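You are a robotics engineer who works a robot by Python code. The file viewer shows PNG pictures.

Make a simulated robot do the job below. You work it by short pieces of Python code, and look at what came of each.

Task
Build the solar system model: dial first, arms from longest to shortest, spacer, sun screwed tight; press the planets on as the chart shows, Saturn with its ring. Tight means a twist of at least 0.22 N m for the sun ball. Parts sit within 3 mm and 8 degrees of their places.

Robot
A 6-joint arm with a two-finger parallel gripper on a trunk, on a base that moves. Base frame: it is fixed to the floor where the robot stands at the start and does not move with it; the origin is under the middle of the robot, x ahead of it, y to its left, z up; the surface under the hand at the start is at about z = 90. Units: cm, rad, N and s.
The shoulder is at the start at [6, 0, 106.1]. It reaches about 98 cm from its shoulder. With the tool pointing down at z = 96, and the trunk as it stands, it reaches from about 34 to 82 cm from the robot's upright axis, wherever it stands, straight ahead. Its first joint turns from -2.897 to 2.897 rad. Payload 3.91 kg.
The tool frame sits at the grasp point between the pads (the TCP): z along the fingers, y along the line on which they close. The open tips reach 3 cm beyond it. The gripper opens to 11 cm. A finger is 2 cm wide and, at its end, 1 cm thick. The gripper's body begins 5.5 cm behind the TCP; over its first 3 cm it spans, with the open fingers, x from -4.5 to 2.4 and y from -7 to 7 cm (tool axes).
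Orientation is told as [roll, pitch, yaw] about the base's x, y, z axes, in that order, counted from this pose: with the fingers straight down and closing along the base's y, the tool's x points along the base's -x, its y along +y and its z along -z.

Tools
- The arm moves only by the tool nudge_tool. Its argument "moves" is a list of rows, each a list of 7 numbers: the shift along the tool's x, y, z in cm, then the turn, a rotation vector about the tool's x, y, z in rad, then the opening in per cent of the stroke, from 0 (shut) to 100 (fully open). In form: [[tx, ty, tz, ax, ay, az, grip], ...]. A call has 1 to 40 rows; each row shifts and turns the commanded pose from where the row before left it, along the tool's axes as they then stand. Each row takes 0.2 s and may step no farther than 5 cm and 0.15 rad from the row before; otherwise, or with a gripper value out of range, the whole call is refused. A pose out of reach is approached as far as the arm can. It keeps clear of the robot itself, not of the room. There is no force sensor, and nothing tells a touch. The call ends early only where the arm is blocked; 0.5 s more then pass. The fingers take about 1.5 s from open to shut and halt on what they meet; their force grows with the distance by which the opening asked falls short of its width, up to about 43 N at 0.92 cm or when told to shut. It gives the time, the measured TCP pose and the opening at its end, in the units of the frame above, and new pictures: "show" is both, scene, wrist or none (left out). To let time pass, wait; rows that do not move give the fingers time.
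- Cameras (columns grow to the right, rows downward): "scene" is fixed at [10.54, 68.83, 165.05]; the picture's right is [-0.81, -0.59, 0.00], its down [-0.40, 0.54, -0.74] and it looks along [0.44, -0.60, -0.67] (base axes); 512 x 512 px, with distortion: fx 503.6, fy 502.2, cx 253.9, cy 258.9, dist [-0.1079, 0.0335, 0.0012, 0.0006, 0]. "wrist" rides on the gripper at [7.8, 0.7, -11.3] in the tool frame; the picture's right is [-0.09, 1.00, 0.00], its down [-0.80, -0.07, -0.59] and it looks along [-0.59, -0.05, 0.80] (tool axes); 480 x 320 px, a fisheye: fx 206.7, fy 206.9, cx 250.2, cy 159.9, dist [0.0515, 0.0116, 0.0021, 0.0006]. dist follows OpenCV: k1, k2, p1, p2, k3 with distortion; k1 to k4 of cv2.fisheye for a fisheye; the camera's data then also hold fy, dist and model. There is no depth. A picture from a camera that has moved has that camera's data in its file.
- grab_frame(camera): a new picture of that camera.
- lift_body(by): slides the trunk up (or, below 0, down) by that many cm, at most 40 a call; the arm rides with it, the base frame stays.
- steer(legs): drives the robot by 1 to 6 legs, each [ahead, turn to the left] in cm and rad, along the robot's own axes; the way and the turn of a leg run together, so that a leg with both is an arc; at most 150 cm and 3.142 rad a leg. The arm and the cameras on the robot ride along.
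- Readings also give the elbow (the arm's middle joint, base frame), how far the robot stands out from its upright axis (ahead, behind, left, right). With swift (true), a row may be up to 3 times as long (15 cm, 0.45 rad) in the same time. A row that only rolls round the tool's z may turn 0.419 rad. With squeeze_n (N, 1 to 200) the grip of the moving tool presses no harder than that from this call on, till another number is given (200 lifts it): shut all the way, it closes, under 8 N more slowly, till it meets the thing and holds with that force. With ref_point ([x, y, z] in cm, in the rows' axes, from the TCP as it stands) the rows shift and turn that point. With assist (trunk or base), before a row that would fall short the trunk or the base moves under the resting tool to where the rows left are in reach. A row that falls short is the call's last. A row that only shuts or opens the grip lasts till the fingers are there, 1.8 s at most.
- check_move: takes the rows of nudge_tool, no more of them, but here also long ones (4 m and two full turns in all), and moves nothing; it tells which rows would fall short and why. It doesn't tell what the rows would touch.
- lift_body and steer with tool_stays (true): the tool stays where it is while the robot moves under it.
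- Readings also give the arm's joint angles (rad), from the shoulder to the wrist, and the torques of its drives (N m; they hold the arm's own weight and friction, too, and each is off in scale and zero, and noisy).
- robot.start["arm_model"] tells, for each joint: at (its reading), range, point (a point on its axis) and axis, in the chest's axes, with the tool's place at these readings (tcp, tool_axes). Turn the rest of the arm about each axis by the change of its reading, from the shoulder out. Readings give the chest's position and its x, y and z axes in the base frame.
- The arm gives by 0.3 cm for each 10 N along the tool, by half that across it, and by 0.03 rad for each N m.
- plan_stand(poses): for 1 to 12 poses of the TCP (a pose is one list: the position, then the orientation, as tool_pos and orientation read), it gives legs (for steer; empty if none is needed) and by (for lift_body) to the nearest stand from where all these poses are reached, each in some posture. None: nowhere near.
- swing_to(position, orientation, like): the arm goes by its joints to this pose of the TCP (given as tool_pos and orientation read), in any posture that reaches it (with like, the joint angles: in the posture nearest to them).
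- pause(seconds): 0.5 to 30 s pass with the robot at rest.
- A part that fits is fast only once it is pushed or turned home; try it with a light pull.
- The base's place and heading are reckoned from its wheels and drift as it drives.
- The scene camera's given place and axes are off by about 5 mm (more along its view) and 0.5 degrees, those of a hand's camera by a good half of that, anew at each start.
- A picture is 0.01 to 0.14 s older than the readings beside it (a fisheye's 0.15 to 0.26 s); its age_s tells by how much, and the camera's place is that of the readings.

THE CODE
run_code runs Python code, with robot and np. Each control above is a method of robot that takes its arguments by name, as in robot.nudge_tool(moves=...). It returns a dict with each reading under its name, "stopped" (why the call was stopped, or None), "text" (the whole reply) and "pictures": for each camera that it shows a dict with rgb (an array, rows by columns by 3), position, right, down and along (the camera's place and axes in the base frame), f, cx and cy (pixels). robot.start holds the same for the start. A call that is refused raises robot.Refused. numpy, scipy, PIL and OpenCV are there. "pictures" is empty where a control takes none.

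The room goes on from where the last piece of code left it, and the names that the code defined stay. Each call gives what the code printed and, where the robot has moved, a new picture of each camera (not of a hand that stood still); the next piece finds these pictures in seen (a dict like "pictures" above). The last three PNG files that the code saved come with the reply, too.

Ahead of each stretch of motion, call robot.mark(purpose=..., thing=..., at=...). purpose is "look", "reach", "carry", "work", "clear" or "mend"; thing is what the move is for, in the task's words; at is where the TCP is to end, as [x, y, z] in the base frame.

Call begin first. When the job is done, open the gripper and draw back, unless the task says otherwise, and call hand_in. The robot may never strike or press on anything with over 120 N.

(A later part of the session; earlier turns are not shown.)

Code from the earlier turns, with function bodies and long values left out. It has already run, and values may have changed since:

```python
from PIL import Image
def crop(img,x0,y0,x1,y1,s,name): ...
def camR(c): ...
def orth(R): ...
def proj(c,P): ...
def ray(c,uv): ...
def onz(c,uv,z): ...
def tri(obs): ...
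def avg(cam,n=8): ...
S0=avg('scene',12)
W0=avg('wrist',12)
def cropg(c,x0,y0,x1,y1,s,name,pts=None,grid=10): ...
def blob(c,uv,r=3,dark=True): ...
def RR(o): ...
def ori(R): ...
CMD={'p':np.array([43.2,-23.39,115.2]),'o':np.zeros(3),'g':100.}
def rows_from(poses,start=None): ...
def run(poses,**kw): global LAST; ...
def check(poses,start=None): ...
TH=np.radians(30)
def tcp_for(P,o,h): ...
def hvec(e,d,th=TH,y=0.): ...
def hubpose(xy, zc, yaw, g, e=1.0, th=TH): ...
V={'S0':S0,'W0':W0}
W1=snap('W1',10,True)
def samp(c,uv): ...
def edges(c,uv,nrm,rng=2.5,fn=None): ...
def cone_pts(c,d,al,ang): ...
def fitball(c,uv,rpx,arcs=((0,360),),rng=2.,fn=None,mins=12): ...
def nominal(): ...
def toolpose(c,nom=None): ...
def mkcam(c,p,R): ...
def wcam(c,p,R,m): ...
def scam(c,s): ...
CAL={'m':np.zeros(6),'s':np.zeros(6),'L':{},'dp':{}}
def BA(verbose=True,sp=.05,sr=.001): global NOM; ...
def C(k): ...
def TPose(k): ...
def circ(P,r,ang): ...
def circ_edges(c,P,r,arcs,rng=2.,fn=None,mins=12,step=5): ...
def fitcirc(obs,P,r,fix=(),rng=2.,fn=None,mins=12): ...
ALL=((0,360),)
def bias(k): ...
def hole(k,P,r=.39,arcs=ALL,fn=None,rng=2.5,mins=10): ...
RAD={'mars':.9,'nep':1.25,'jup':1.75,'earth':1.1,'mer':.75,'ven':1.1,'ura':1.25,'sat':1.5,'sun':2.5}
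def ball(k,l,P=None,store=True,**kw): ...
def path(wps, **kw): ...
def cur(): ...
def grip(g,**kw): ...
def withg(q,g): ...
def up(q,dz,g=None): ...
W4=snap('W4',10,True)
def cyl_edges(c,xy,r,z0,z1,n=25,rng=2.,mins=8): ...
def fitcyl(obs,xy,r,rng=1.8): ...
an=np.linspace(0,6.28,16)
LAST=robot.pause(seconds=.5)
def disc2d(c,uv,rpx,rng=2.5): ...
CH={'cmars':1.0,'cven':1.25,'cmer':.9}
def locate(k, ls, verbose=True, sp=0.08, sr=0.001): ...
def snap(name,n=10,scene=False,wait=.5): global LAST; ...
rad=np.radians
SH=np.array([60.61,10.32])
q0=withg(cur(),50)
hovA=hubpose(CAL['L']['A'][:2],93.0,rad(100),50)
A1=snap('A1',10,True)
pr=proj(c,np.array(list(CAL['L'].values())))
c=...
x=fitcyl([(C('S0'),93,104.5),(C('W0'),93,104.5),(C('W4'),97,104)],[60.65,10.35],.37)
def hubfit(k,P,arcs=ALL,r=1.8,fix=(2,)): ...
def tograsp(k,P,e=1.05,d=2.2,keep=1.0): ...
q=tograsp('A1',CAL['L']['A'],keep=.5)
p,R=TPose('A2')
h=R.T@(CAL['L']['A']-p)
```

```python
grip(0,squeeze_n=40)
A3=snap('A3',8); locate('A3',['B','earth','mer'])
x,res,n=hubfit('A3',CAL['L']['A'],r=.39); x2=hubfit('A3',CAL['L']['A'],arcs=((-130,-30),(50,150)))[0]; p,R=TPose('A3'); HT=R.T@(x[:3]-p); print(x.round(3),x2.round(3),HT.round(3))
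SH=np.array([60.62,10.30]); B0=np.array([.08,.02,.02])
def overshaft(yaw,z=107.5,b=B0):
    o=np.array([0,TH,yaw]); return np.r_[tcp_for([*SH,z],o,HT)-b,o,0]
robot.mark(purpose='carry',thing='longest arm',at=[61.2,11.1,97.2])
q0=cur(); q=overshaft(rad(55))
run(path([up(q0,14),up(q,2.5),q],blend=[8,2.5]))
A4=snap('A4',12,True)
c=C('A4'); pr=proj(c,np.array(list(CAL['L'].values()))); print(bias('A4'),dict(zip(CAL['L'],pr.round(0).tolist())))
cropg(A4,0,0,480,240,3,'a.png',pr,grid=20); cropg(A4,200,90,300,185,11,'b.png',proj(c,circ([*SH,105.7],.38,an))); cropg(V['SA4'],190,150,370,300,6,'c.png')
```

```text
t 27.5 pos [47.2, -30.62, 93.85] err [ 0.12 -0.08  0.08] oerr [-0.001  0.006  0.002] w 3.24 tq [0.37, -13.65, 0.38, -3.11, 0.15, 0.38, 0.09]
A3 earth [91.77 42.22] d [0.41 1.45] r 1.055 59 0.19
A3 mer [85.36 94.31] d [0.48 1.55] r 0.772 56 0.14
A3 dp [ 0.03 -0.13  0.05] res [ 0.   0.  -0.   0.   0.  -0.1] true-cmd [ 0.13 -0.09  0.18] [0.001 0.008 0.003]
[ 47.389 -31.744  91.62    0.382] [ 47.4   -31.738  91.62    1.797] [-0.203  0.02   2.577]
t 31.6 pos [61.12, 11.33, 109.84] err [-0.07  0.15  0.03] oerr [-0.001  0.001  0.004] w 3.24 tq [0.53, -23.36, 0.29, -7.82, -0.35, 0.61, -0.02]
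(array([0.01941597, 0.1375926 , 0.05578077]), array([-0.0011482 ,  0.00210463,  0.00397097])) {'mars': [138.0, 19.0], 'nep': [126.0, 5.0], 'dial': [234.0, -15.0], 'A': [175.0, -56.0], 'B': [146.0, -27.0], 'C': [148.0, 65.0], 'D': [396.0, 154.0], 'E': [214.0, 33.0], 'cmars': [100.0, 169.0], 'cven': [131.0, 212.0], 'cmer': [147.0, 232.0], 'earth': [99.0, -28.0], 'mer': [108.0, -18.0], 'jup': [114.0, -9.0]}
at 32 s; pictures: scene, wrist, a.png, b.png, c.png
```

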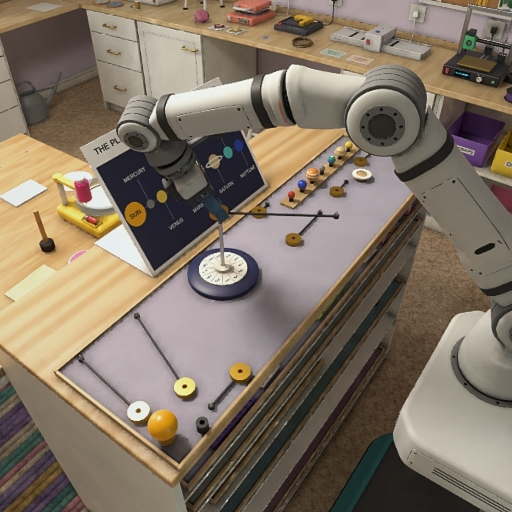

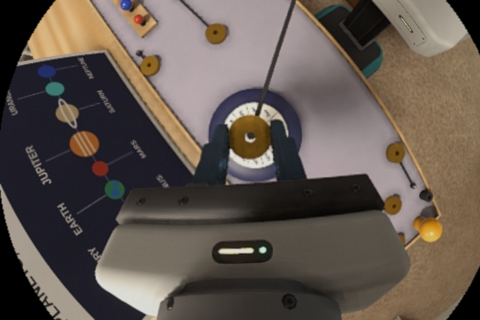

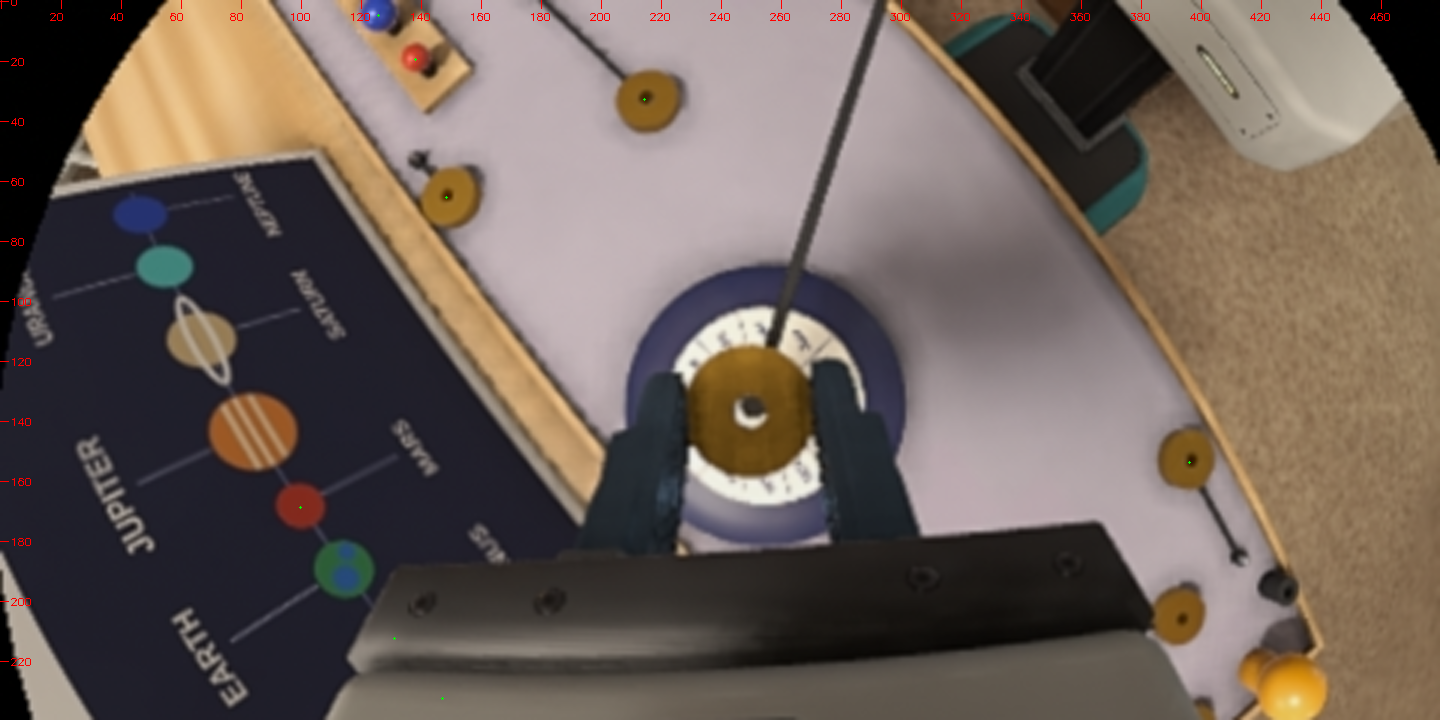

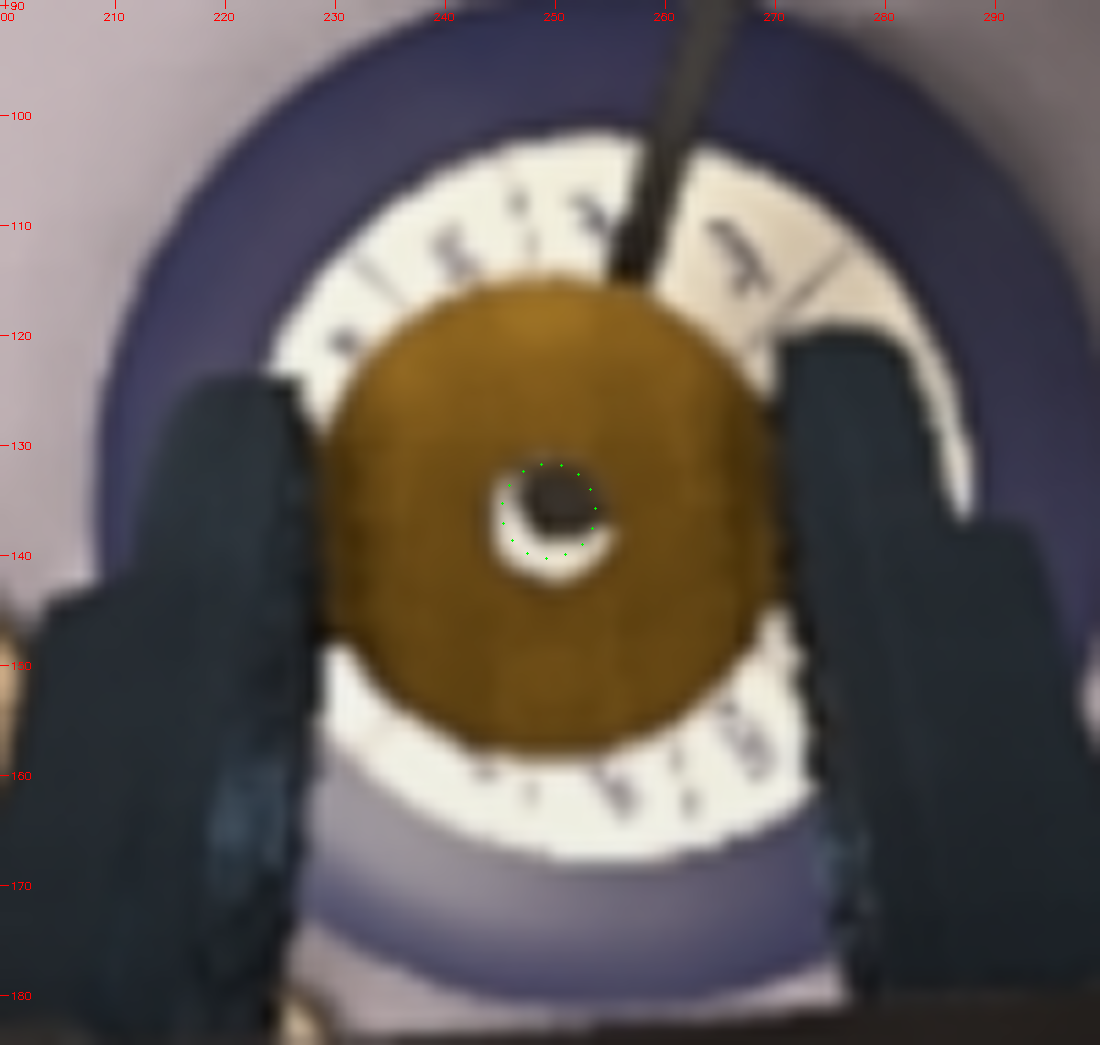

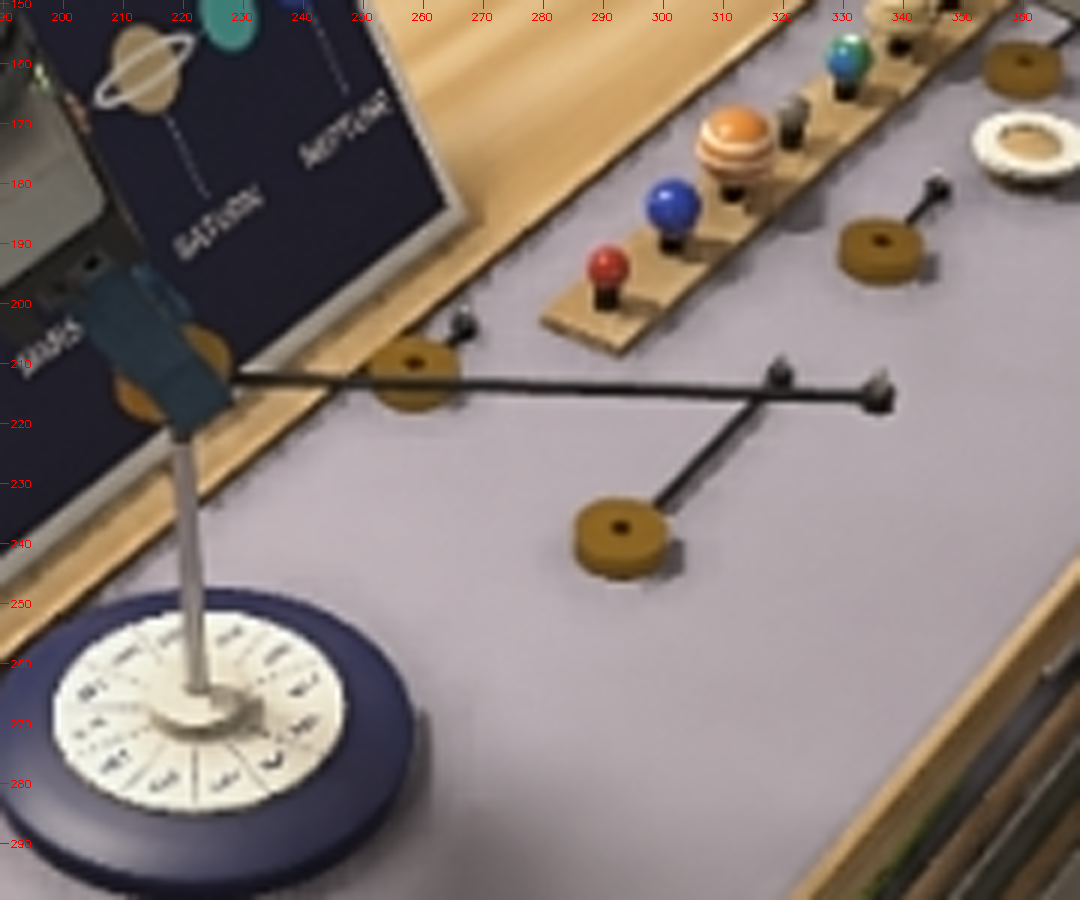

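```python
A4['lm']={}
for l,u,r_ in (('C',(148.7,64.5),2),('E',(215,32),3),('D',(396.6,152.8),2),('F',(393.6,205.8),2)): A4['lm'][l]=blob(A4,u,r_)
A4['lm']['cmars']=disc2d(A4,(99.7,168.3),8)[0]; A4['lm']['cura']=disc2d(A4,(54.6,88.5),8.2)[0]; W4['lm']['cura']=disc2d(W4,(77,10.3),8)[0]; S0['lm']['cura']=disc2d(S0,(227.7,152),5.3,1.8)[0]; CH['cura']=1.4
ball('A4','mars'); uv,al,e,res=fitball(A4,(430.5,229.3),11,arcs=((-100,170),)); A4['lm']['sun']=uv; print('sun',uv,al*207,res)
BA(1,sp=.08)
def shaftoff(k,px=None,z=105.6):
    c=C(k); p,R=TPose(k); Ph=p+R@HT
    x,res,n=hubfit(k,Ph,arcs=((np.degrees(CMD['o'][2])-55,np.degrees(CMD['o'][2])+55),(np.degrees(CMD['o'][2])+125,np.degrees(CMD['o'][2])+235)))
    s='hub (model) %s (seen) %s res %.2f off %s'%(Ph.round(2),x.round(2),res,(x[:2]-SH).round(2))
    if px is not None: s+=' | seen shaft %s off %s'%(onz(c,px,z)[0,:2].round(2),(x[:2]-onz(c,px,z)[0,:2]).round(2))
    print(s); return x[:3]
x=fitcyl([(C('S0'),93,104.5),(C('W0'),93,104.5),(C('W4'),97,104)],[60.65,10.35],.37); print('shaft',x.round(3))
print('disc',fitcirc([(C('A4'),((20,100),(170,215),(230,300)))],[*SH,92.8],5,fix=(2,))[::2],'base',fitcirc([(C('A4'),((150,215),(230,330)))],[*SH,91.63],7.48,fix=(2,))[::2])
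Ph=shaftoff('A4',(250.3,134.8))
def tipfromscene(k,u,Ph,L):
    c=C(k); r_=ray(c,u)[0]; ts=np.linspace(60,140,8001); P=c['position']+ts[:,None]*r_; dd=np.linalg.norm(P[:,:2]-Ph[:2],axis=1)-L
    for i in np.where(dd[1:]*dd[:-1]<0)[0]: d=P[i]-Ph; print('tip',P[i].round(2),'dz',d[2].round(2),'dir',np.degrees(np.arctan2(d[1],d[0])).round(1))
tipfromscene('SA4',(335.8,215.8),Ph,22.1)
c=C('SA4'); a=rad(-144.5); print(proj(c,Ph+[22.1*np.cos(a),22.1*np.sin(a),-.7]))
```

```text
A4 mars [138.25  18.84] d [ 0.31 -0.53] r 0.878 54 0.1
sun [429.8971743  229.16174526] 10.09132484381351 0.0977860288108019
S0 {} rms 0.06
W0 {} rms 0.12
W1 {} rms 0.1
W2 {} rms 0.05
W4 {} rms 0.05
W5 {} rms 0.03
W6 {} rms 0.07
W8 {} rms 0.02
W9 {} rms 0.06
W10 {} rms 0.02
A1 {} rms 0.08
A2 {} rms 0.07
A3 {} rms 0.03
A4 {} rms 0.05
fing [[-0.3, 0.2], [-0.3, 0.2], [-0.1, 0.3], [0.2, 0.1], [0.1, -0.2], [0.4, 0.4], [0.3, -0.1], [-0.2, -0.6], [-0.1, -0.4], [0.2, 0.4], [-0.1, -0.1], [-0.3, -0.5]]
cost 27.0 m [ 0.3762  0.1525 -0.4739  0.0029  0.0009 -0.0005] [0.0638 0.0299 0.1114 0.0014 0.0015 0.0013] 
s [ 0.0729 -1.0247 -0.7956  0.0043 -0.0036 -0.005 ] fing [0.93 2.99 0.05]
dp {'W0': [0.0, -0.03, -0.03], 'W1': [-0.06, 0.1, -0.03], 'W2': [0.04, 0.05, 0.05], 'W4': [-0.03, -0.11, -0.04], 'W5': [-0.03, 0.02, 0.02], 'W6': [0.05, 0.06, -0.01], 'W8': [-0.02, -0.05, 0.04], 'W9': [-0.07, 0.09, 0.02], 'W10': [-0.01, -0.01, 0.0], 'A1': [0.02, -0.03, 0.0], 'A2': [-0.05, -0.0, -0.03], 'A3': [0.04, -0.09, 0.05], 'A4': [0.09, 0.02, -0.04]}
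mars [ 62.97 -19.53  93.2 ] [0.05 0.05 0.13]
nep [ 62.97 -24.52  93.51] [0.07 0.06 0.14]
sun [44.9  44.57 94.4 ] [0.1  0.1  0.14]
dial [ 45.95 -13.13  91.83] [0.04 0.04 0.14]
A [ 47.29 -31.71  91.67] [0.04 0.05 0.13]
B [ 55.88 -29.95  91.67] [0.04 0.05 0.12]
C [ 66.85 -11.35  91.65] [0.04 0.05 0.12]
D [42.6  28.16 91.68] [0.08 0.08 0.13]
F [48.28 36.14 91.66] [0.08 0.09 0.13]
E [54.59 -7.51 91.66] [0.04 0.05 0.13]
cmars [ 78.91   0.44 101.75] [0.11 0.07 0.17]
cven [ 78.91   7.79 101.77] [0.09 0.05 0.14]
cmer [ 78.92  11.14 101.76] [0.09 0.05 0.14]
earth [ 62.99 -39.5   93.36] [0.1  0.07 0.15]
mer [ 62.94 -34.49  93.16] [0.08 0.05 0.14]
cura [ 78.92 -15.17 101.7 ] [0.17 0.19 0.2 ]
jup [ 62.99 -29.5   93.93] [0.07 0.05 0.13]
[(24, np.float64(-0.31)), (24, np.float64(-0.12))]
[(24, np.float64(-0.09)), (24, np.float64(-0.18))]
[(25, np.float64(0.08)), (25, np.float64(0.07))]
shaft [60.568 10.286  0.375]
disc (array([60.52627553, 10.26434453, 92.8       ,  5.01423787]), 0.08) base (array([60.5314655 , 10.2543568 , 91.63      ,  7.47105436]), 0.1)
hub (model) [ 60.65  10.43 107.5 ] (seen) [ 60.69  10.41 107.5    1.78] res 0.11 off [0.07 0.11] | seen shaft [60.59 10.29] off [0.1  0.13]
tip [ 39.33   4.74 112.26] dz 4.76 dir -165.1
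tip [ 42.38  -1.96 106.74] dz -0.76 dir -146.0
[[335.54124237 213.73254032]]
at 32 s; pictures: none, as the robot has not moved
```

```python
SH=np.array([60.56,10.28]); ZD=92.8
def shaftview(k,ls,px=None):
    locate(k,ls); Ph=shaftoff(k,px); c=C(k)
    # the shaft's dark top in the bright hole
    a=cropg(V[k],235,122,265,152,22,None,proj(c,circ([*Ph[:2],105.6],.36,an)),5); b=cropg(V[k],195,82,305,192,6,None,proj(c,circ([*SH,ZD],5,np.linspace(0,6.28,60))),10)
    Image.fromarray(np.hstack([a,b])).save('a.png'); return Ph
q=cur(); q[:3]+=[-.11,-.11,-.25]
run(path([q],v=1))
A5=snap('A5',10); Ph=shaftview('A5',['cmars','cura','C','E','D','F','mars'])
```

```text
t 32.8 pos [61.08, 11.14, 109.53] err [-0.    0.07 -0.03] oerr [-0.001  0.003  0.004] w 3.24 tq [0.08, -23.26, 0.3, -7.96, -0.49, 0.65, 0.04]
A5 mars [137.72  19.04] d [0.6  0.05] r 0.876 53 0.11
A5 dp [ 0.09 -0.09  0.02] res [ 0.   0.   0.1  0.  -0.1  0.  -0.2 -0.2  0.   0.1 -0.  -0.1  0.1 -0. ] true-cmd [0.15 0.05 0.01] [-0.002  0.002  0.004]
hub (model) [ 60.58  10.21 107.24] (seen) [ 60.61  10.2  107.24   1.78] res 0.11 off [ 0.05 -0.08]
at 33 s; pictures: scene, wrist, a.png
```

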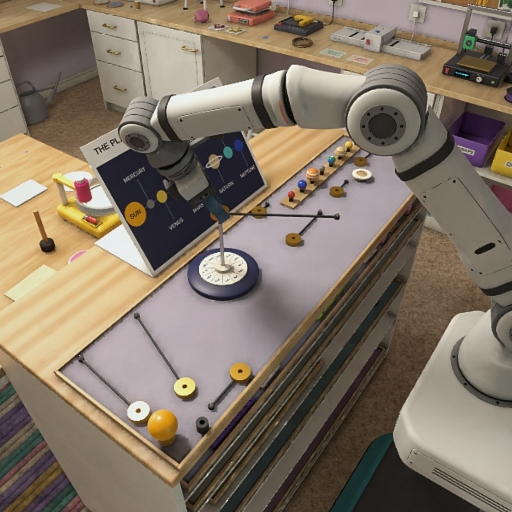

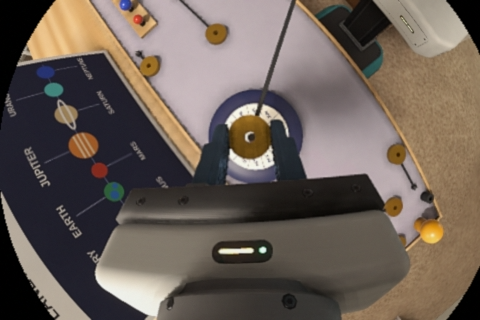

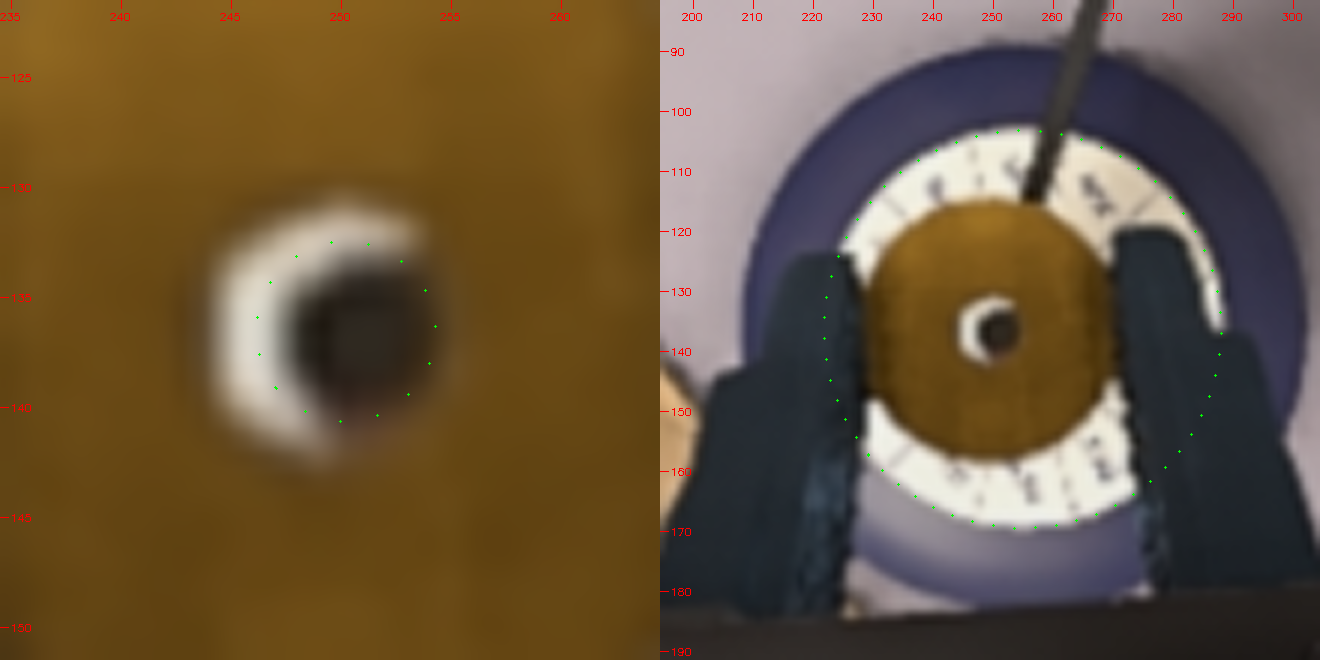

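```python
def thread(dxy,dz=2.2):
    q1=cur(); q1[:2]+=dxy; q1[2]-=.12
    return run(np.vstack([[q1],[up(q1,-.2)],[up(q1,-.5)],[up(q1,-.9)],[up(q1,-1.4)],[up(q1,-dz+.12)]]))
thread([-.06,.07])
A6=snap('A6',6,True); Ph=shaftview('A6',['cmars','cura','C','E','D','F'])
tipfromscene('SA6',blob(V['SA6'],proj(C('SA6'),Ph+[22.1*np.cos(rad(-146)),22.1*np.sin(rad(-146)),-.76])[0],3),Ph,22.1)
```

```text
t 34.9 pos [60.96, 11.15, 107.27] err [-0.06  0.01 -0.09] oerr [-0.003  0.001  0.004] w 3.24 tq [-0.35, -22.61, 0.45, -7.08, -0.21, 1.18, 0.02]
A6 dp [ 0.07  0.07 -0.02] res [ 0.1  0.   0.1  0.   0.   0.1 -0.1 -0.2 -0.  -0.   0.   0.1] true-cmd [ 0.09  0.08 -0.07] [-0.004  0.001  0.004]
hub (model) [ 60.47  10.31 104.96] (seen) [ 60.5   10.3  104.96   1.78] res 0.10 off [-0.06  0.02]
tip [ 39.11   4.74 109.92] dz 4.96 dir -165.4
tip [ 42.19  -2.07 104.05] dz -0.91 dir -146.0
at 35 s; pictures: scene, wrist, a.png
```

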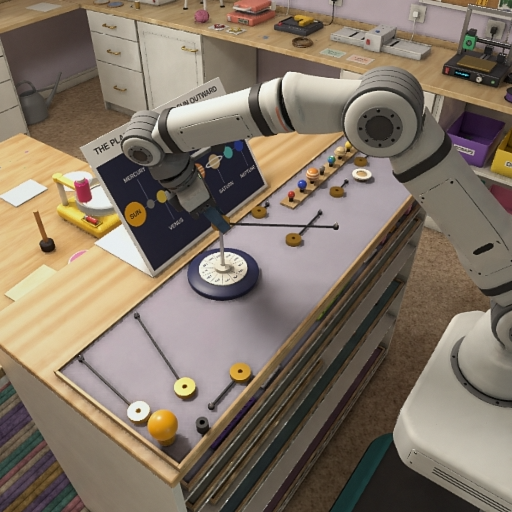

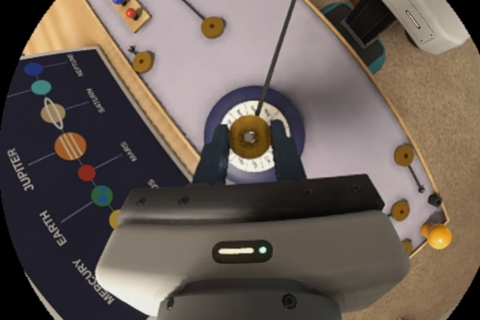

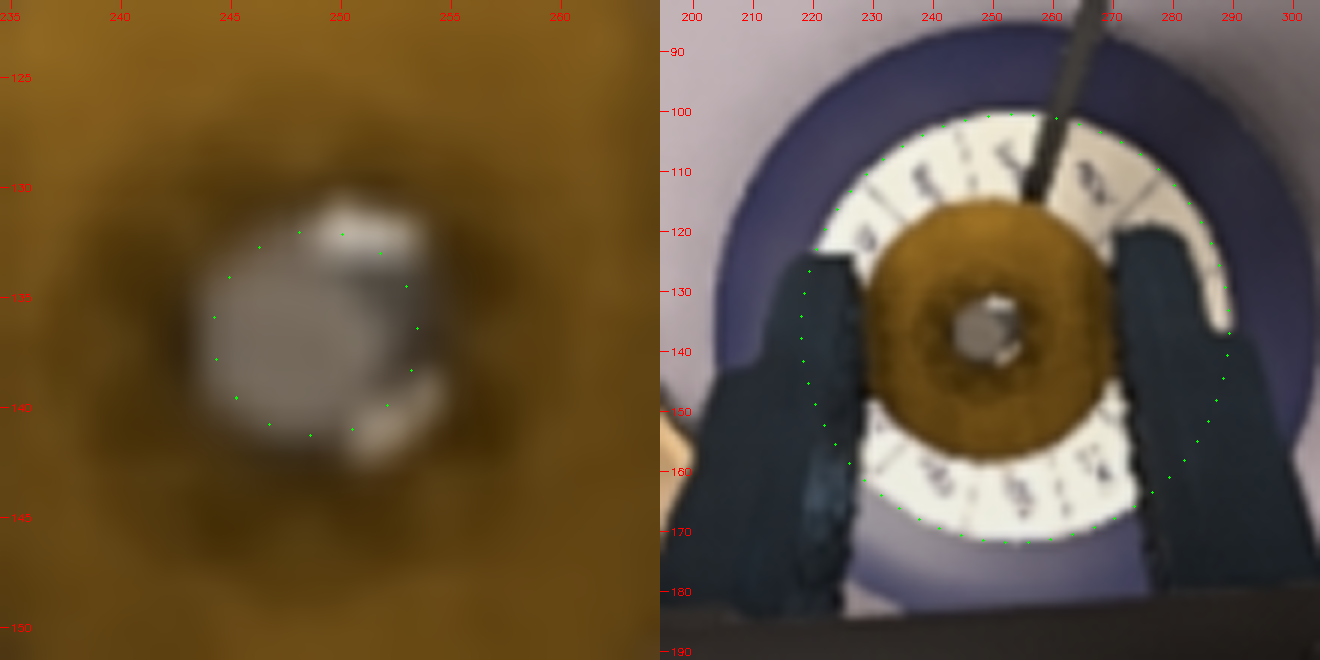

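```python
q=cur(); q[:2]+=[.05,-.02]; q[2]-=10.05
run(path([q],v=2.2,acc=2.5))
A7=snap('A7',8,True); print(LAST['joint torques'])
def lowview(k):
    c=C(k); p,R=TPose(k); Ph=p+R@HT; y=np.degrees(CMD['o'][2])
    x,E,res=fitcirc([(c,((y+105,y+255),))],[*SH,ZD],5,fix=(3,),rng=3); xb,E,resb=fitcirc([(c,((y+105,y+255),))],[*SH,91.63],7.48,fix=(3,),rng=3)
    print('hub',Ph.round(2),'dial disc',x.round(2),res,'base',xb.round(2),resb,'hub above disc',(Ph[2]-x[2]).round(2),'off',(Ph[:2]-x[:2]).round(2)); return Ph,x
Ph,x=lowview('A7')
cropg(V['SA7'],170,210,350,305,7,'c.png')
```

```text
t 37.5 pos [61.13, 10.98, 97.32] err [ 0.06 -0.14  0.01] oerr [-0.004  0.001  0.003] w 3.24 tq [0.62, -22.57, 0.29, -6.29, -0.26, 1.06, 0.0]
[0.67, -22.87, 0.23, -6.34, -0.39, 1.2, 0.02]
hub [60.48 10.16 94.98] dial disc [60.53 10.21 92.77  5.  ] 0.09 base [60.55 10.19 91.65  7.48] 0.12 hub above disc 2.21 off [-0.05 -0.05]
at 38 s; pictures: scene, wrist, c.png
```

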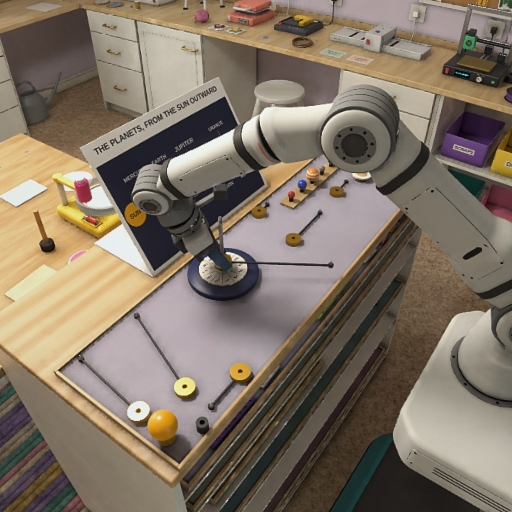

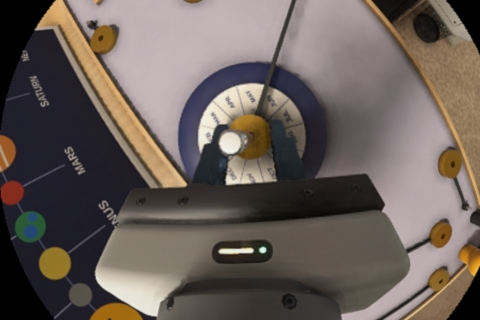

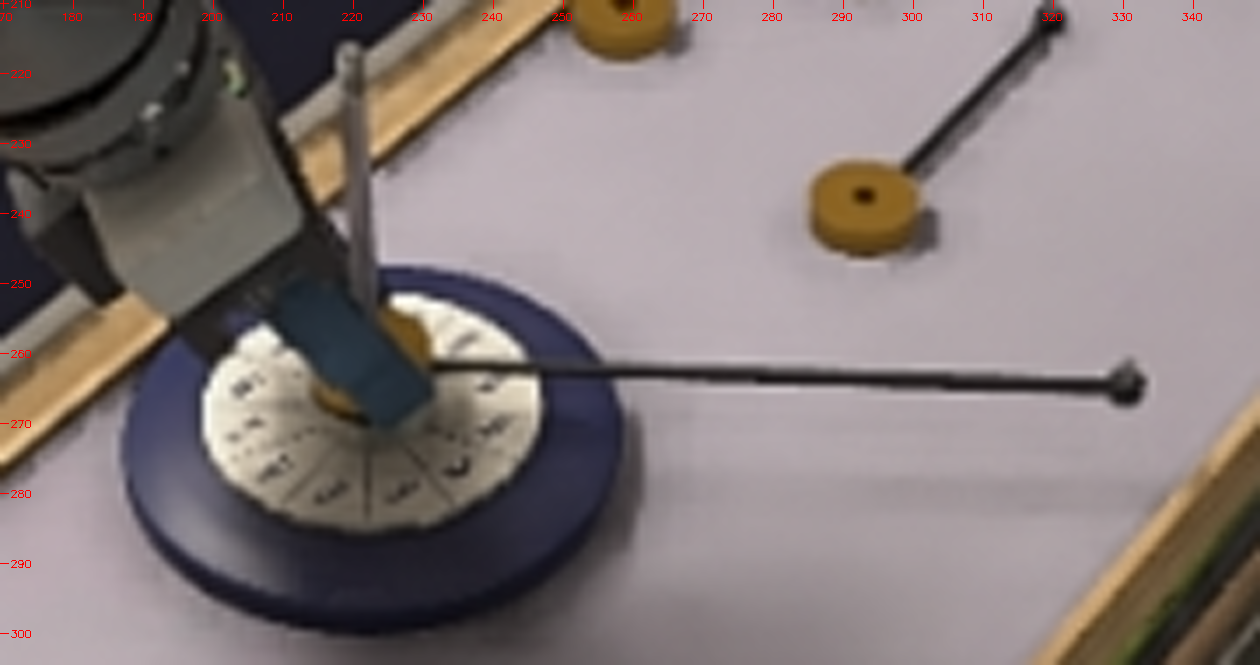

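```python
def boxpts(x0,x1,y0,y1,z0,z1,s=.7):
    g=np.stack(np.meshgrid(*[np.linspace(a,b,max(2,int((b-a)/s)+2)) for a,b in((x0,x1),(y0,y1),(z0,z1))],indexing='ij'),-1).reshape(-1,3)
    m=np.isclose(g,[x0,y0,z0]).any(1)|np.isclose(g,[x1,y1,z1]).any(1); return g[m]
_a=np.linspace(0,6.28,24)
BODY=np.vstack([boxpts(-4.5,2.4,-7,7,-8.5,-5.5),boxpts(-4.5,3.5,-7,7,-13,-8.5,1.2),boxpts(6.5,10.5,-1.5,3,-15,-11,1)]+[np.c_[5*np.cos(_a),5*np.sin(_a),0*_a+z] for z in np.arange(-27,-13,2)])
def gpts(w):
    f=np.vstack([boxpts(-1,1,w/2,w/2+1,.3,3,.4),boxpts(-1,1,w/2,w/2+1.9,-5.5,.3,.6)]); return np.vstack([f,f*[1,-1,1]]),BODY
OBS={}  # capsules: a, b, radius
def setarm(n,dirdeg,L,ztop):
    d=np.array([np.cos(rad(dirdeg)),np.sin(rad(dirdeg)),0]); h=np.r_[SH,ztop-.75]; OBS['rod'+n]=(h+2*d,h+L*d,.3); OBS['pin'+n]=(h+L*d,h+L*d+[0,0,.8],.55)
OBS['shaft']=(np.r_[SH,92],np.r_[SH,105.5],.4); OBS['sun']=(np.array([44.9,44.57,94.4]),)*2+(2.55,); OBS['spacer']=(np.array([41.2,39.8,91.]),np.array([41.2,39.8,91.6]),1.1)
for l,y in zip(('mars','nep','jup','mer','earth','sat','ven','ura'),-19.5-5*np.arange(8)): OBS[l]=(np.array([63,y,92.]),np.array([63,y,92.3+RAD[l]]),RAD[l]+(.3 if l=='sat' else 0))
setarm('A',-145.5,22.1,94.85)
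def capd(P,a,b,r):
    d=b-a; t=np.clip((P-a)@d/max(d@d,1e-9),0,1); return np.linalg.norm(P-a-t[:,None]*d,axis=1)-r
def clear(poses,w=None,extra=None,skip=(),thr=2.0):
    poses=np.vstack([cur(),poses]); Q=np.vstack([a+(b-a)*t for a,b in zip(poses[:-1],poses[1:]) for t in(.25,.5,.75,1)]); best={}
    for i,q in enumerate(Q):
        R=RR(q[3:6]); f,b=gpts(w if w else q[6]*.11)
        for nm,pts in (('finger',f),('body',b))+((('held',extra),) if extra is not None else ()):
            P=q[:3]+pts@R.T; ds={k:capd(P,*o).min() for k,o in OBS.items() if k not in skip}
            m=(P[:,1]>-25)&(P[:,1]<22)&(P[:,2]<121); ds['chart']=((73.2+(P[m,2]-90.5)*.507-P[m,0])*.892).min() if m.any() else 99
            ds['table']=P[:,2].min()-90.45; rr=np.linalg.norm(P[:,:2]-SH,axis=1); ds['base']=(P[rr<7.6,2]-92.9).min() if (rr<7.6).any() else 99
            for k,d in ds.items():
                if d<best.get((nm,k),(99,))[0]: best[(nm,k)]=(round(float(d),2),i//4)
    print('rows',len(poses)-1,{k:v for k,v in best.items() if v[0]<thr})
def back(q,s,g=None):
    q=np.array(q,float); q[:3]-=RR(q[3:6])[:,2]*s
    if g is not None: q[6]=g
    return q
q1=up(cur(),-.2); q1[:2]+=[.03,.03]; q2=withg(q1,50)
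hovF=hubpose(CAL['L']['F'][:2],93.0,rad(0),50)
st_=dict(p=q2[:3],o=q2[3:6],g=50)
PF=path([back(q2,9),up(hovF,7),hovF],blend=[3,5],start=st_); clear(PF,w=5.5); check(PF)
```

```text
rows 12 {('finger', 'base'): (1.49, 0), ('body', 'shaft'): (1.42, 0)}
every row is in reach
at 38 s; pictures: scene, wrist
```

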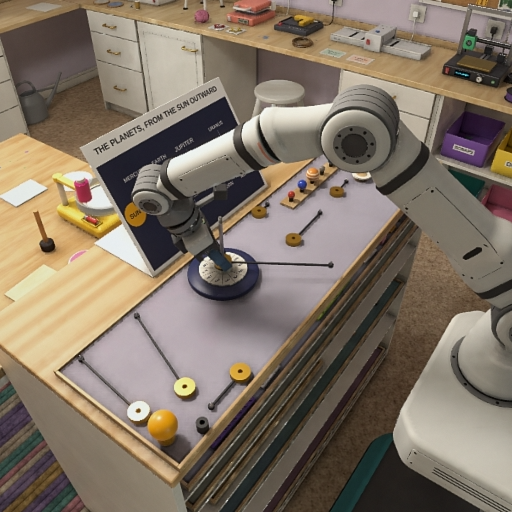

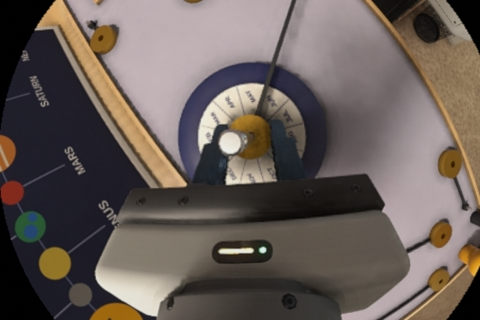

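```python
run([q1,q1,q2])
robot.mark(purpose='reach',thing='second-longest arm',at=[round(float(x),1) for x in up(hovF,-2.3)[:3]])
run(PF)
F1=snap('F1',10,True); print(bias('F1'))
c=C('F1'); pr=proj(c,np.array(list(CAL['L'].values())))
cropg(F1,0,0,480,200,3,'a.png',pr,grid=20); cropg(V['SF1'],170,210,350,305,7,'c.png')
```

```text
t 39.0 pos [60.97, 11.13, 96.94] err [-0.13 -0.02 -0.17] oerr [-0.001  0.001 -0.006] w 5.47 tq [-0.12, -23.16, 0.48, -7.52, -0.31, 0.74, 0.0]
t 42.0 pos [49.13, 36.27, 96.23] err [-0.15  0.13  0.13] oerr [ 0.003  0.003 -0.001] w 5.47 tq [-0.14, -24.19, 0.37, -7.2, 0.3, 0.66, 0.01]
(array([-0.07980091,  0.21103685,  0.16788229]), array([ 0.00290543,  0.00273357, -0.00107624]))
at 42 s; pictures: scene, wrist, a.png, c.png
```

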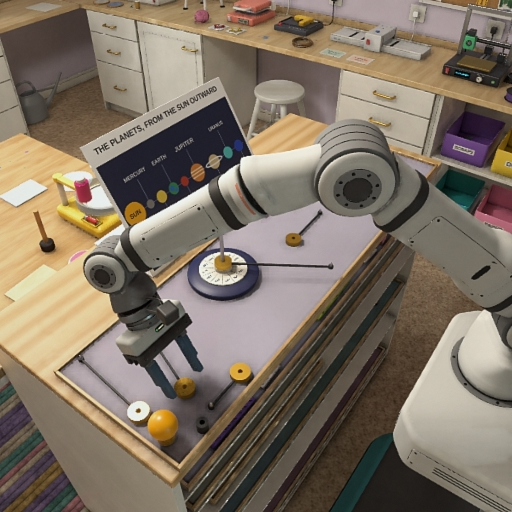

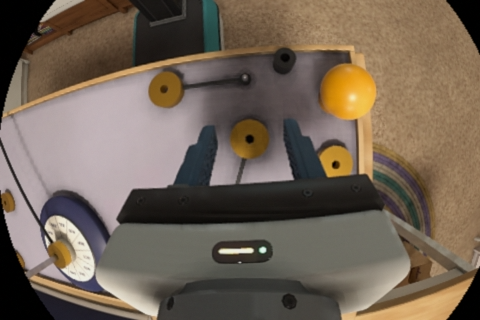

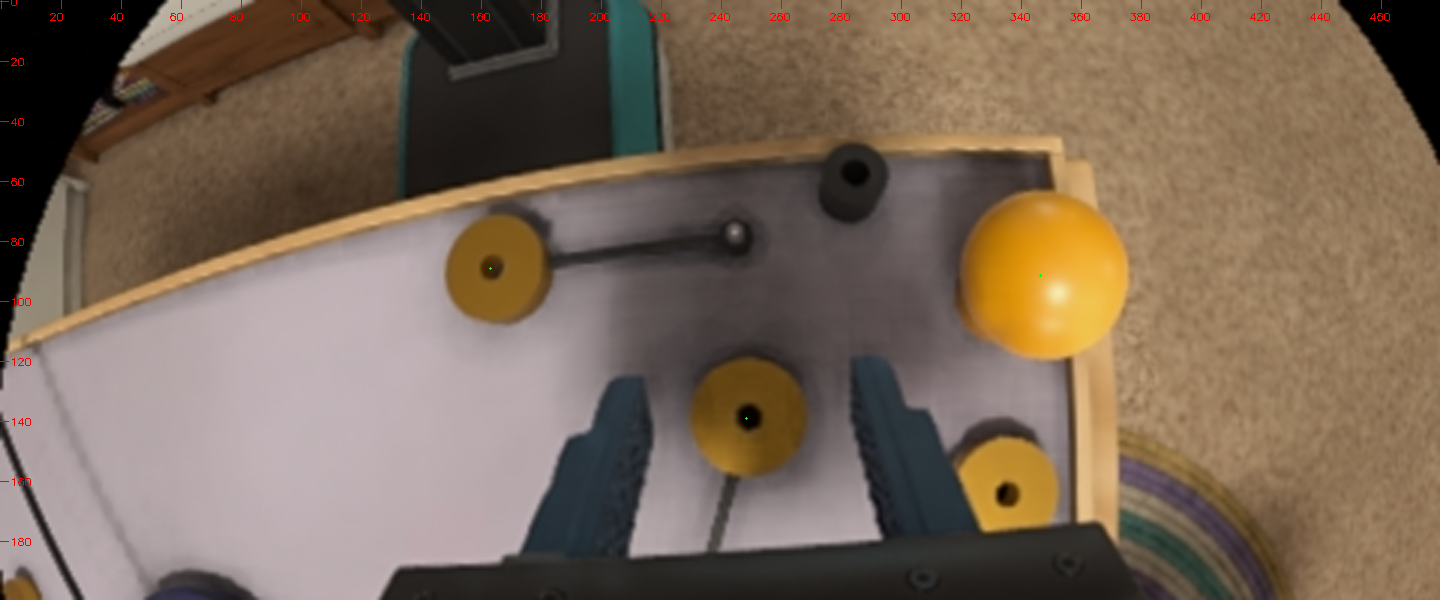

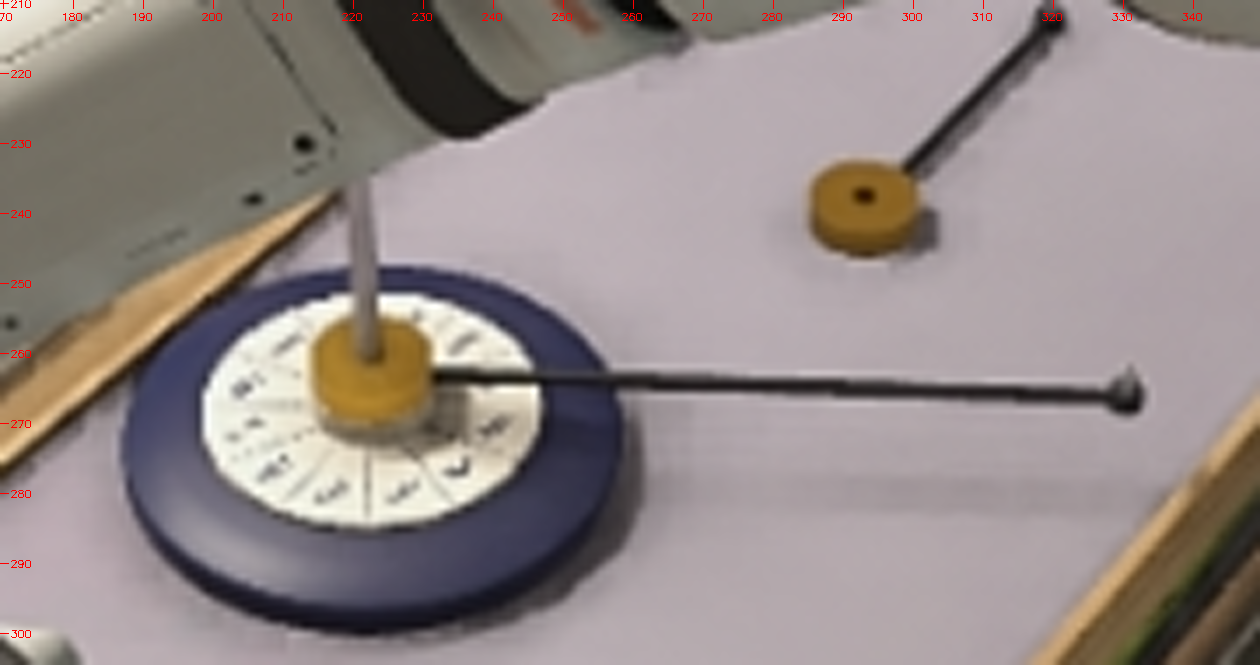

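```python
F1['lm']={'F':blob(F1,(249.5,138.7),5),'D':blob(F1,(163.5,88.7),4),'G':blob(F1,(335.4,164.3),4),'spacer':blob(F1,(284.6,57),5)}
S0['lm']['spacer']=blob(S0,(201.6,421.6),3); ball('F1','sun',arcs=((-120,120),(170,240)))
BA(1,sp=.08)
x=fitcyl([(C('S0'),93,104.5),(C('W0'),93,104.5),(C('W4'),97,104)],[60.6,10.3],.37); print('shaft',x.round(3))
print(hubfit('F1',CAL['L']['F']),bias('F1'))
q=tograsp('F1',CAL['L']['F'],keep=.7); clear(path([q]),w=5.5)
```

```text
F1 sun [347.32  91.33] d [ 0.93 -0.08] r 2.296 52 0.17
S0 {} rms 0.07
W0 {} rms 0.12
W1 {} rms 0.11
W2 {} rms 0.05
W4 {} rms 0.04
W5 {} rms 0.03
W6 {} rms 0.08
W8 {} rms 0.03
W9 {} rms 0.07
W10 {} rms 0.03
A1 {} rms 0.08
A2 {} rms 0.07
A3 {} rms 0.03
A4 {} rms 0.06
A5 {} rms 0.06
A6 {} rms 0.09
F1 {} rms 0.06
fing [[-0.3, 0.1], [-0.3, 0.2], [-0.1, 0.3], [0.2, 0.1], [0.1, -0.2], [0.4, 0.3], [0.4, -0.1], [-0.1, -0.6], [-0.1, -0.4], [0.2, 0.4], [-0.1, -0.1], [-0.3, -0.5]]
cost 33.0 m [ 0.3846  0.1403 -0.4957  0.0032  0.0004 -0.0005] [0.0617 0.0258 0.1073 0.0013 0.0012 0.0011] 
s [ 0.0284 -0.9751 -0.8387  0.0036 -0.0035 -0.0054] fing [0.93 2.97 0.05]
dp {'W0': [-0.0, -0.02, -0.04], 'W1': [-0.06, 0.1, -0.03], 'W2': [0.03, 0.05, 0.05], 'W4': [-0.03, -0.1, -0.04], 'W5': [-0.03, 0.02, 0.03], 'W6': [0.05, 0.06, -0.0], 'W8': [-0.03, -0.04, 0.04], 'W9': [-0.07, 0.09, 0.02], 'W10': [-0.01, -0.0, 0.0], 'A1': [0.02, -0.03, -0.0], 'A2': [-0.06, -0.0, -0.03], 'A3': [0.04, -0.09, 0.05], 'A4': [0.08, 0.02, -0.03], 'A5': [0.07, -0.08, 0.02], 'A6': [0.04, 0.08, -0.02], 'F1': [-0.03, -0.04, -0.0]}
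mars [ 62.97 -19.52  93.21] [0.05 0.04 0.12]
nep [ 62.97 -24.51  93.52] [0.07 0.05 0.13]
sun [44.87 44.61 94.43] [0.07 0.07 0.13]
dial [ 45.95 -13.12  91.83] [0.04 0.04 0.13]
A [ 47.29 -31.7   91.68] [0.04 0.05 0.12]
B [ 55.88 -29.94  91.69] [0.04 0.04 0.12]
C [ 66.84 -11.33  91.67] [0.04 0.04 0.12]
D [42.59 28.18 91.7 ] [0.05 0.05 0.12]
F [48.25 36.18 91.67] [0.06 0.06 0.12]
G [51.24 44.16 91.67] [0.06 0.07 0.12]
E [54.58 -7.49 91.67] [0.04 0.04 0.12]
cmars [ 78.9    0.45 101.78] [0.1  0.06 0.16]
cven [ 78.91   7.8  101.79] [0.08 0.04 0.14]
cmer [ 78.91  11.16 101.78] [0.07 0.04 0.14]
earth [ 62.98 -39.49  93.38] [0.09 0.07 0.14]
mer [ 62.93 -34.48  93.18] [0.08 0.05 0.13]
cura [ 78.9  -15.14 101.74] [0.13 0.16 0.18]
spacer [41.18 39.94 92.56] [0.07 0.06 0.13]
jup [ 62.99 -29.49  93.94] [0.06 0.05 0.13]
[(25, np.float64(-0.28)), (23, np.float64(-0.1))]
[(24, np.float64(-0.08)), (23, np.float64(-0.17))]
[(25, np.float64(0.09)), (25, np.float64(0.06))]
shaft [60.56  10.302  0.376]
(array([48.25094635, 36.15689323, 91.67200873,  1.79233383]), 0.1, 72) (array([-0.10770062,  0.16967218,  0.1668157 ]), array([ 0.00309307,  0.00266891, -0.00098716]))
shift [ 0.1  -0.07 -2.34]
rows 3 {('finger', 'table'): (0.21, 2)}
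at 42 s; pictures: none, as the robot has not moved
```

```python
SH=np.array([60.56,10.30]); RAD['sun']=2.3; RAD['mer']=.76
def rodpts(L,dirdeg,yaw):
    d=np.array([np.cos(rad(dirdeg)),np.sin(rad(dirdeg)),0]); R=RR([0,TH,yaw]); W=[s*d+[0,0,z] for s in np.linspace(1.8,L+.5,25) for z in(-1.1,0)]+[[1.8*np.cos(a),1.8*np.sin(a),-1.15] for a in _a]
    return hvec(1.05,2.2)+np.array(W)@R
def holdfit(k,P):
    global HT
    y=np.degrees(CMD['o'][2]); x,res,n=hubfit(k,P,arcs=((y-55,y+55),(y+125,y+235))); x2,res2,n2=hubfit(k,P,r=.39); p,R=TPose(k); HT=R.T@((x[:3]+x2[:3])/2-p)
    print('hub',x.round(2),res,'hole',x2.round(2),res2,'HT',HT.round(2),'e,d',(HT@hvec(1,0)).round(2),(HT@hvec(0,1)).round(2))
run(np.vstack([path([q],v=1.2),[q],[withg(q,0)]]),squeeze_n=40)
F2=snap('F2',8); locate('F2',['D','spacer']); holdfit('F2',CAL['L']['F'])
q0=cur(); qs=overshaft(rad(100),b=np.array([.08,0,0])); P=path([up(q0,13),up(qs,2.5),qs],blend=[7,2.5]); clear(P,w=3.3,extra=rodpts(19.8,-20.2,0)); check(P)
```

```text
t 44.2 pos [49.56, 36.21, 93.86] err [0.19 0.15 0.1 ] oerr [-0.001  0.003 -0.003] w 3.25 tq [0.43, -21.68, 0.49, -6.08, 0.04, 0.19, 0.04]
F2 dp [-0.06 -0.12  0.1 ] res [-0.1 -0.1  0.   0.1] true-cmd [0.12 0.04 0.2 ] [-0.     0.005 -0.002]
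hub [48.2  36.1  91.67  1.81] 0.12 hole [48.21 36.13 91.67  0.38] 0.05 HT [-0.03  0.01  2.62] e,d 1.28 2.29
rows 17 {('finger', 'shaft'): (1.69, 16), ('finger', 'table'): (0.47, 0), ('held', 'shaft'): (1.39, 16), ('held', 'table'): (0.22, 0)}
every row is in reach
at 45 s; pictures: scene, wrist
```

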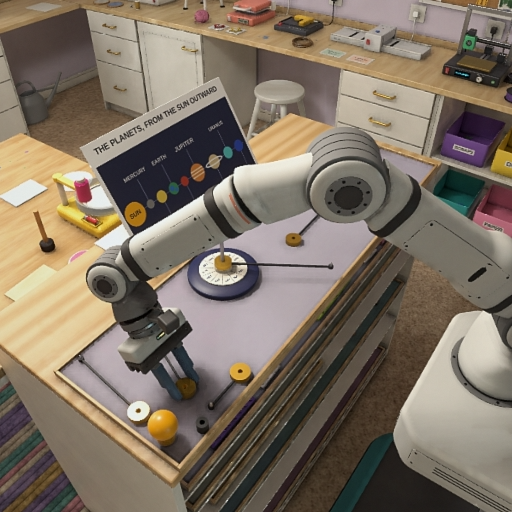

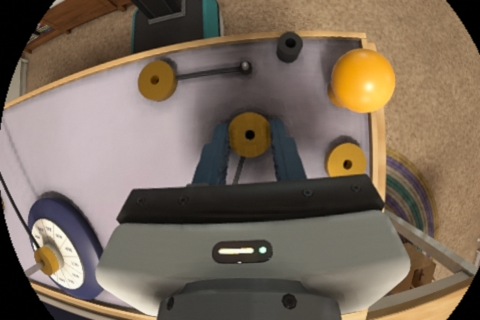

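```python
robot.mark(purpose='carry',thing='second-longest arm',at=[60.3,11.5,98.2])
run(P)
F3=snap('F3',10,True); Ph=shaftview('F3',['cmars','cven','cmer','cura','C','E'])
cropg(V['SF3'],90,120,290,300,6,'c.png')
```

```text
t 48.6 pos [60.47, 11.55, 109.78] err [ 0.21 -0.01 -0.01] oerr [ 0.006 -0.001 -0.   ] w 3.28 tq [-0.29, -19.8, 0.25, -8.35, -0.58, 0.38, 0.05]
numpy/_core/fromnumeric.py:3860: RuntimeWarning: Mean of empty slice.
  return _methods._mean(a, axis=axis, dtype=dtype,
numpy/_core/_methods.py:144: RuntimeWarning: invalid value encountered in scalar divide
  ret = ret.dtype.type(ret / rcount)
skip cura (array([143.47970679, -43.95587889]), np.float64(7.323815460466275), np.float64(nan), np.int64(0))
F3 dp [-0.01 -0.04 -0.01] res [-0.  0.  0.  0. -0. -0.  0. -0. -0.  0.] true-cmd [ 0.17 -0.06  0.1 ] [ 0.004 -0.001 -0.   ]
hub (model) [ 60.64  10.24 107.6 ] (seen) [ 60.66  10.25 107.6    1.78] res 0.11 off [ 0.1  -0.05]
at 49 s; pictures: scene, wrist, a.png, c.png
```

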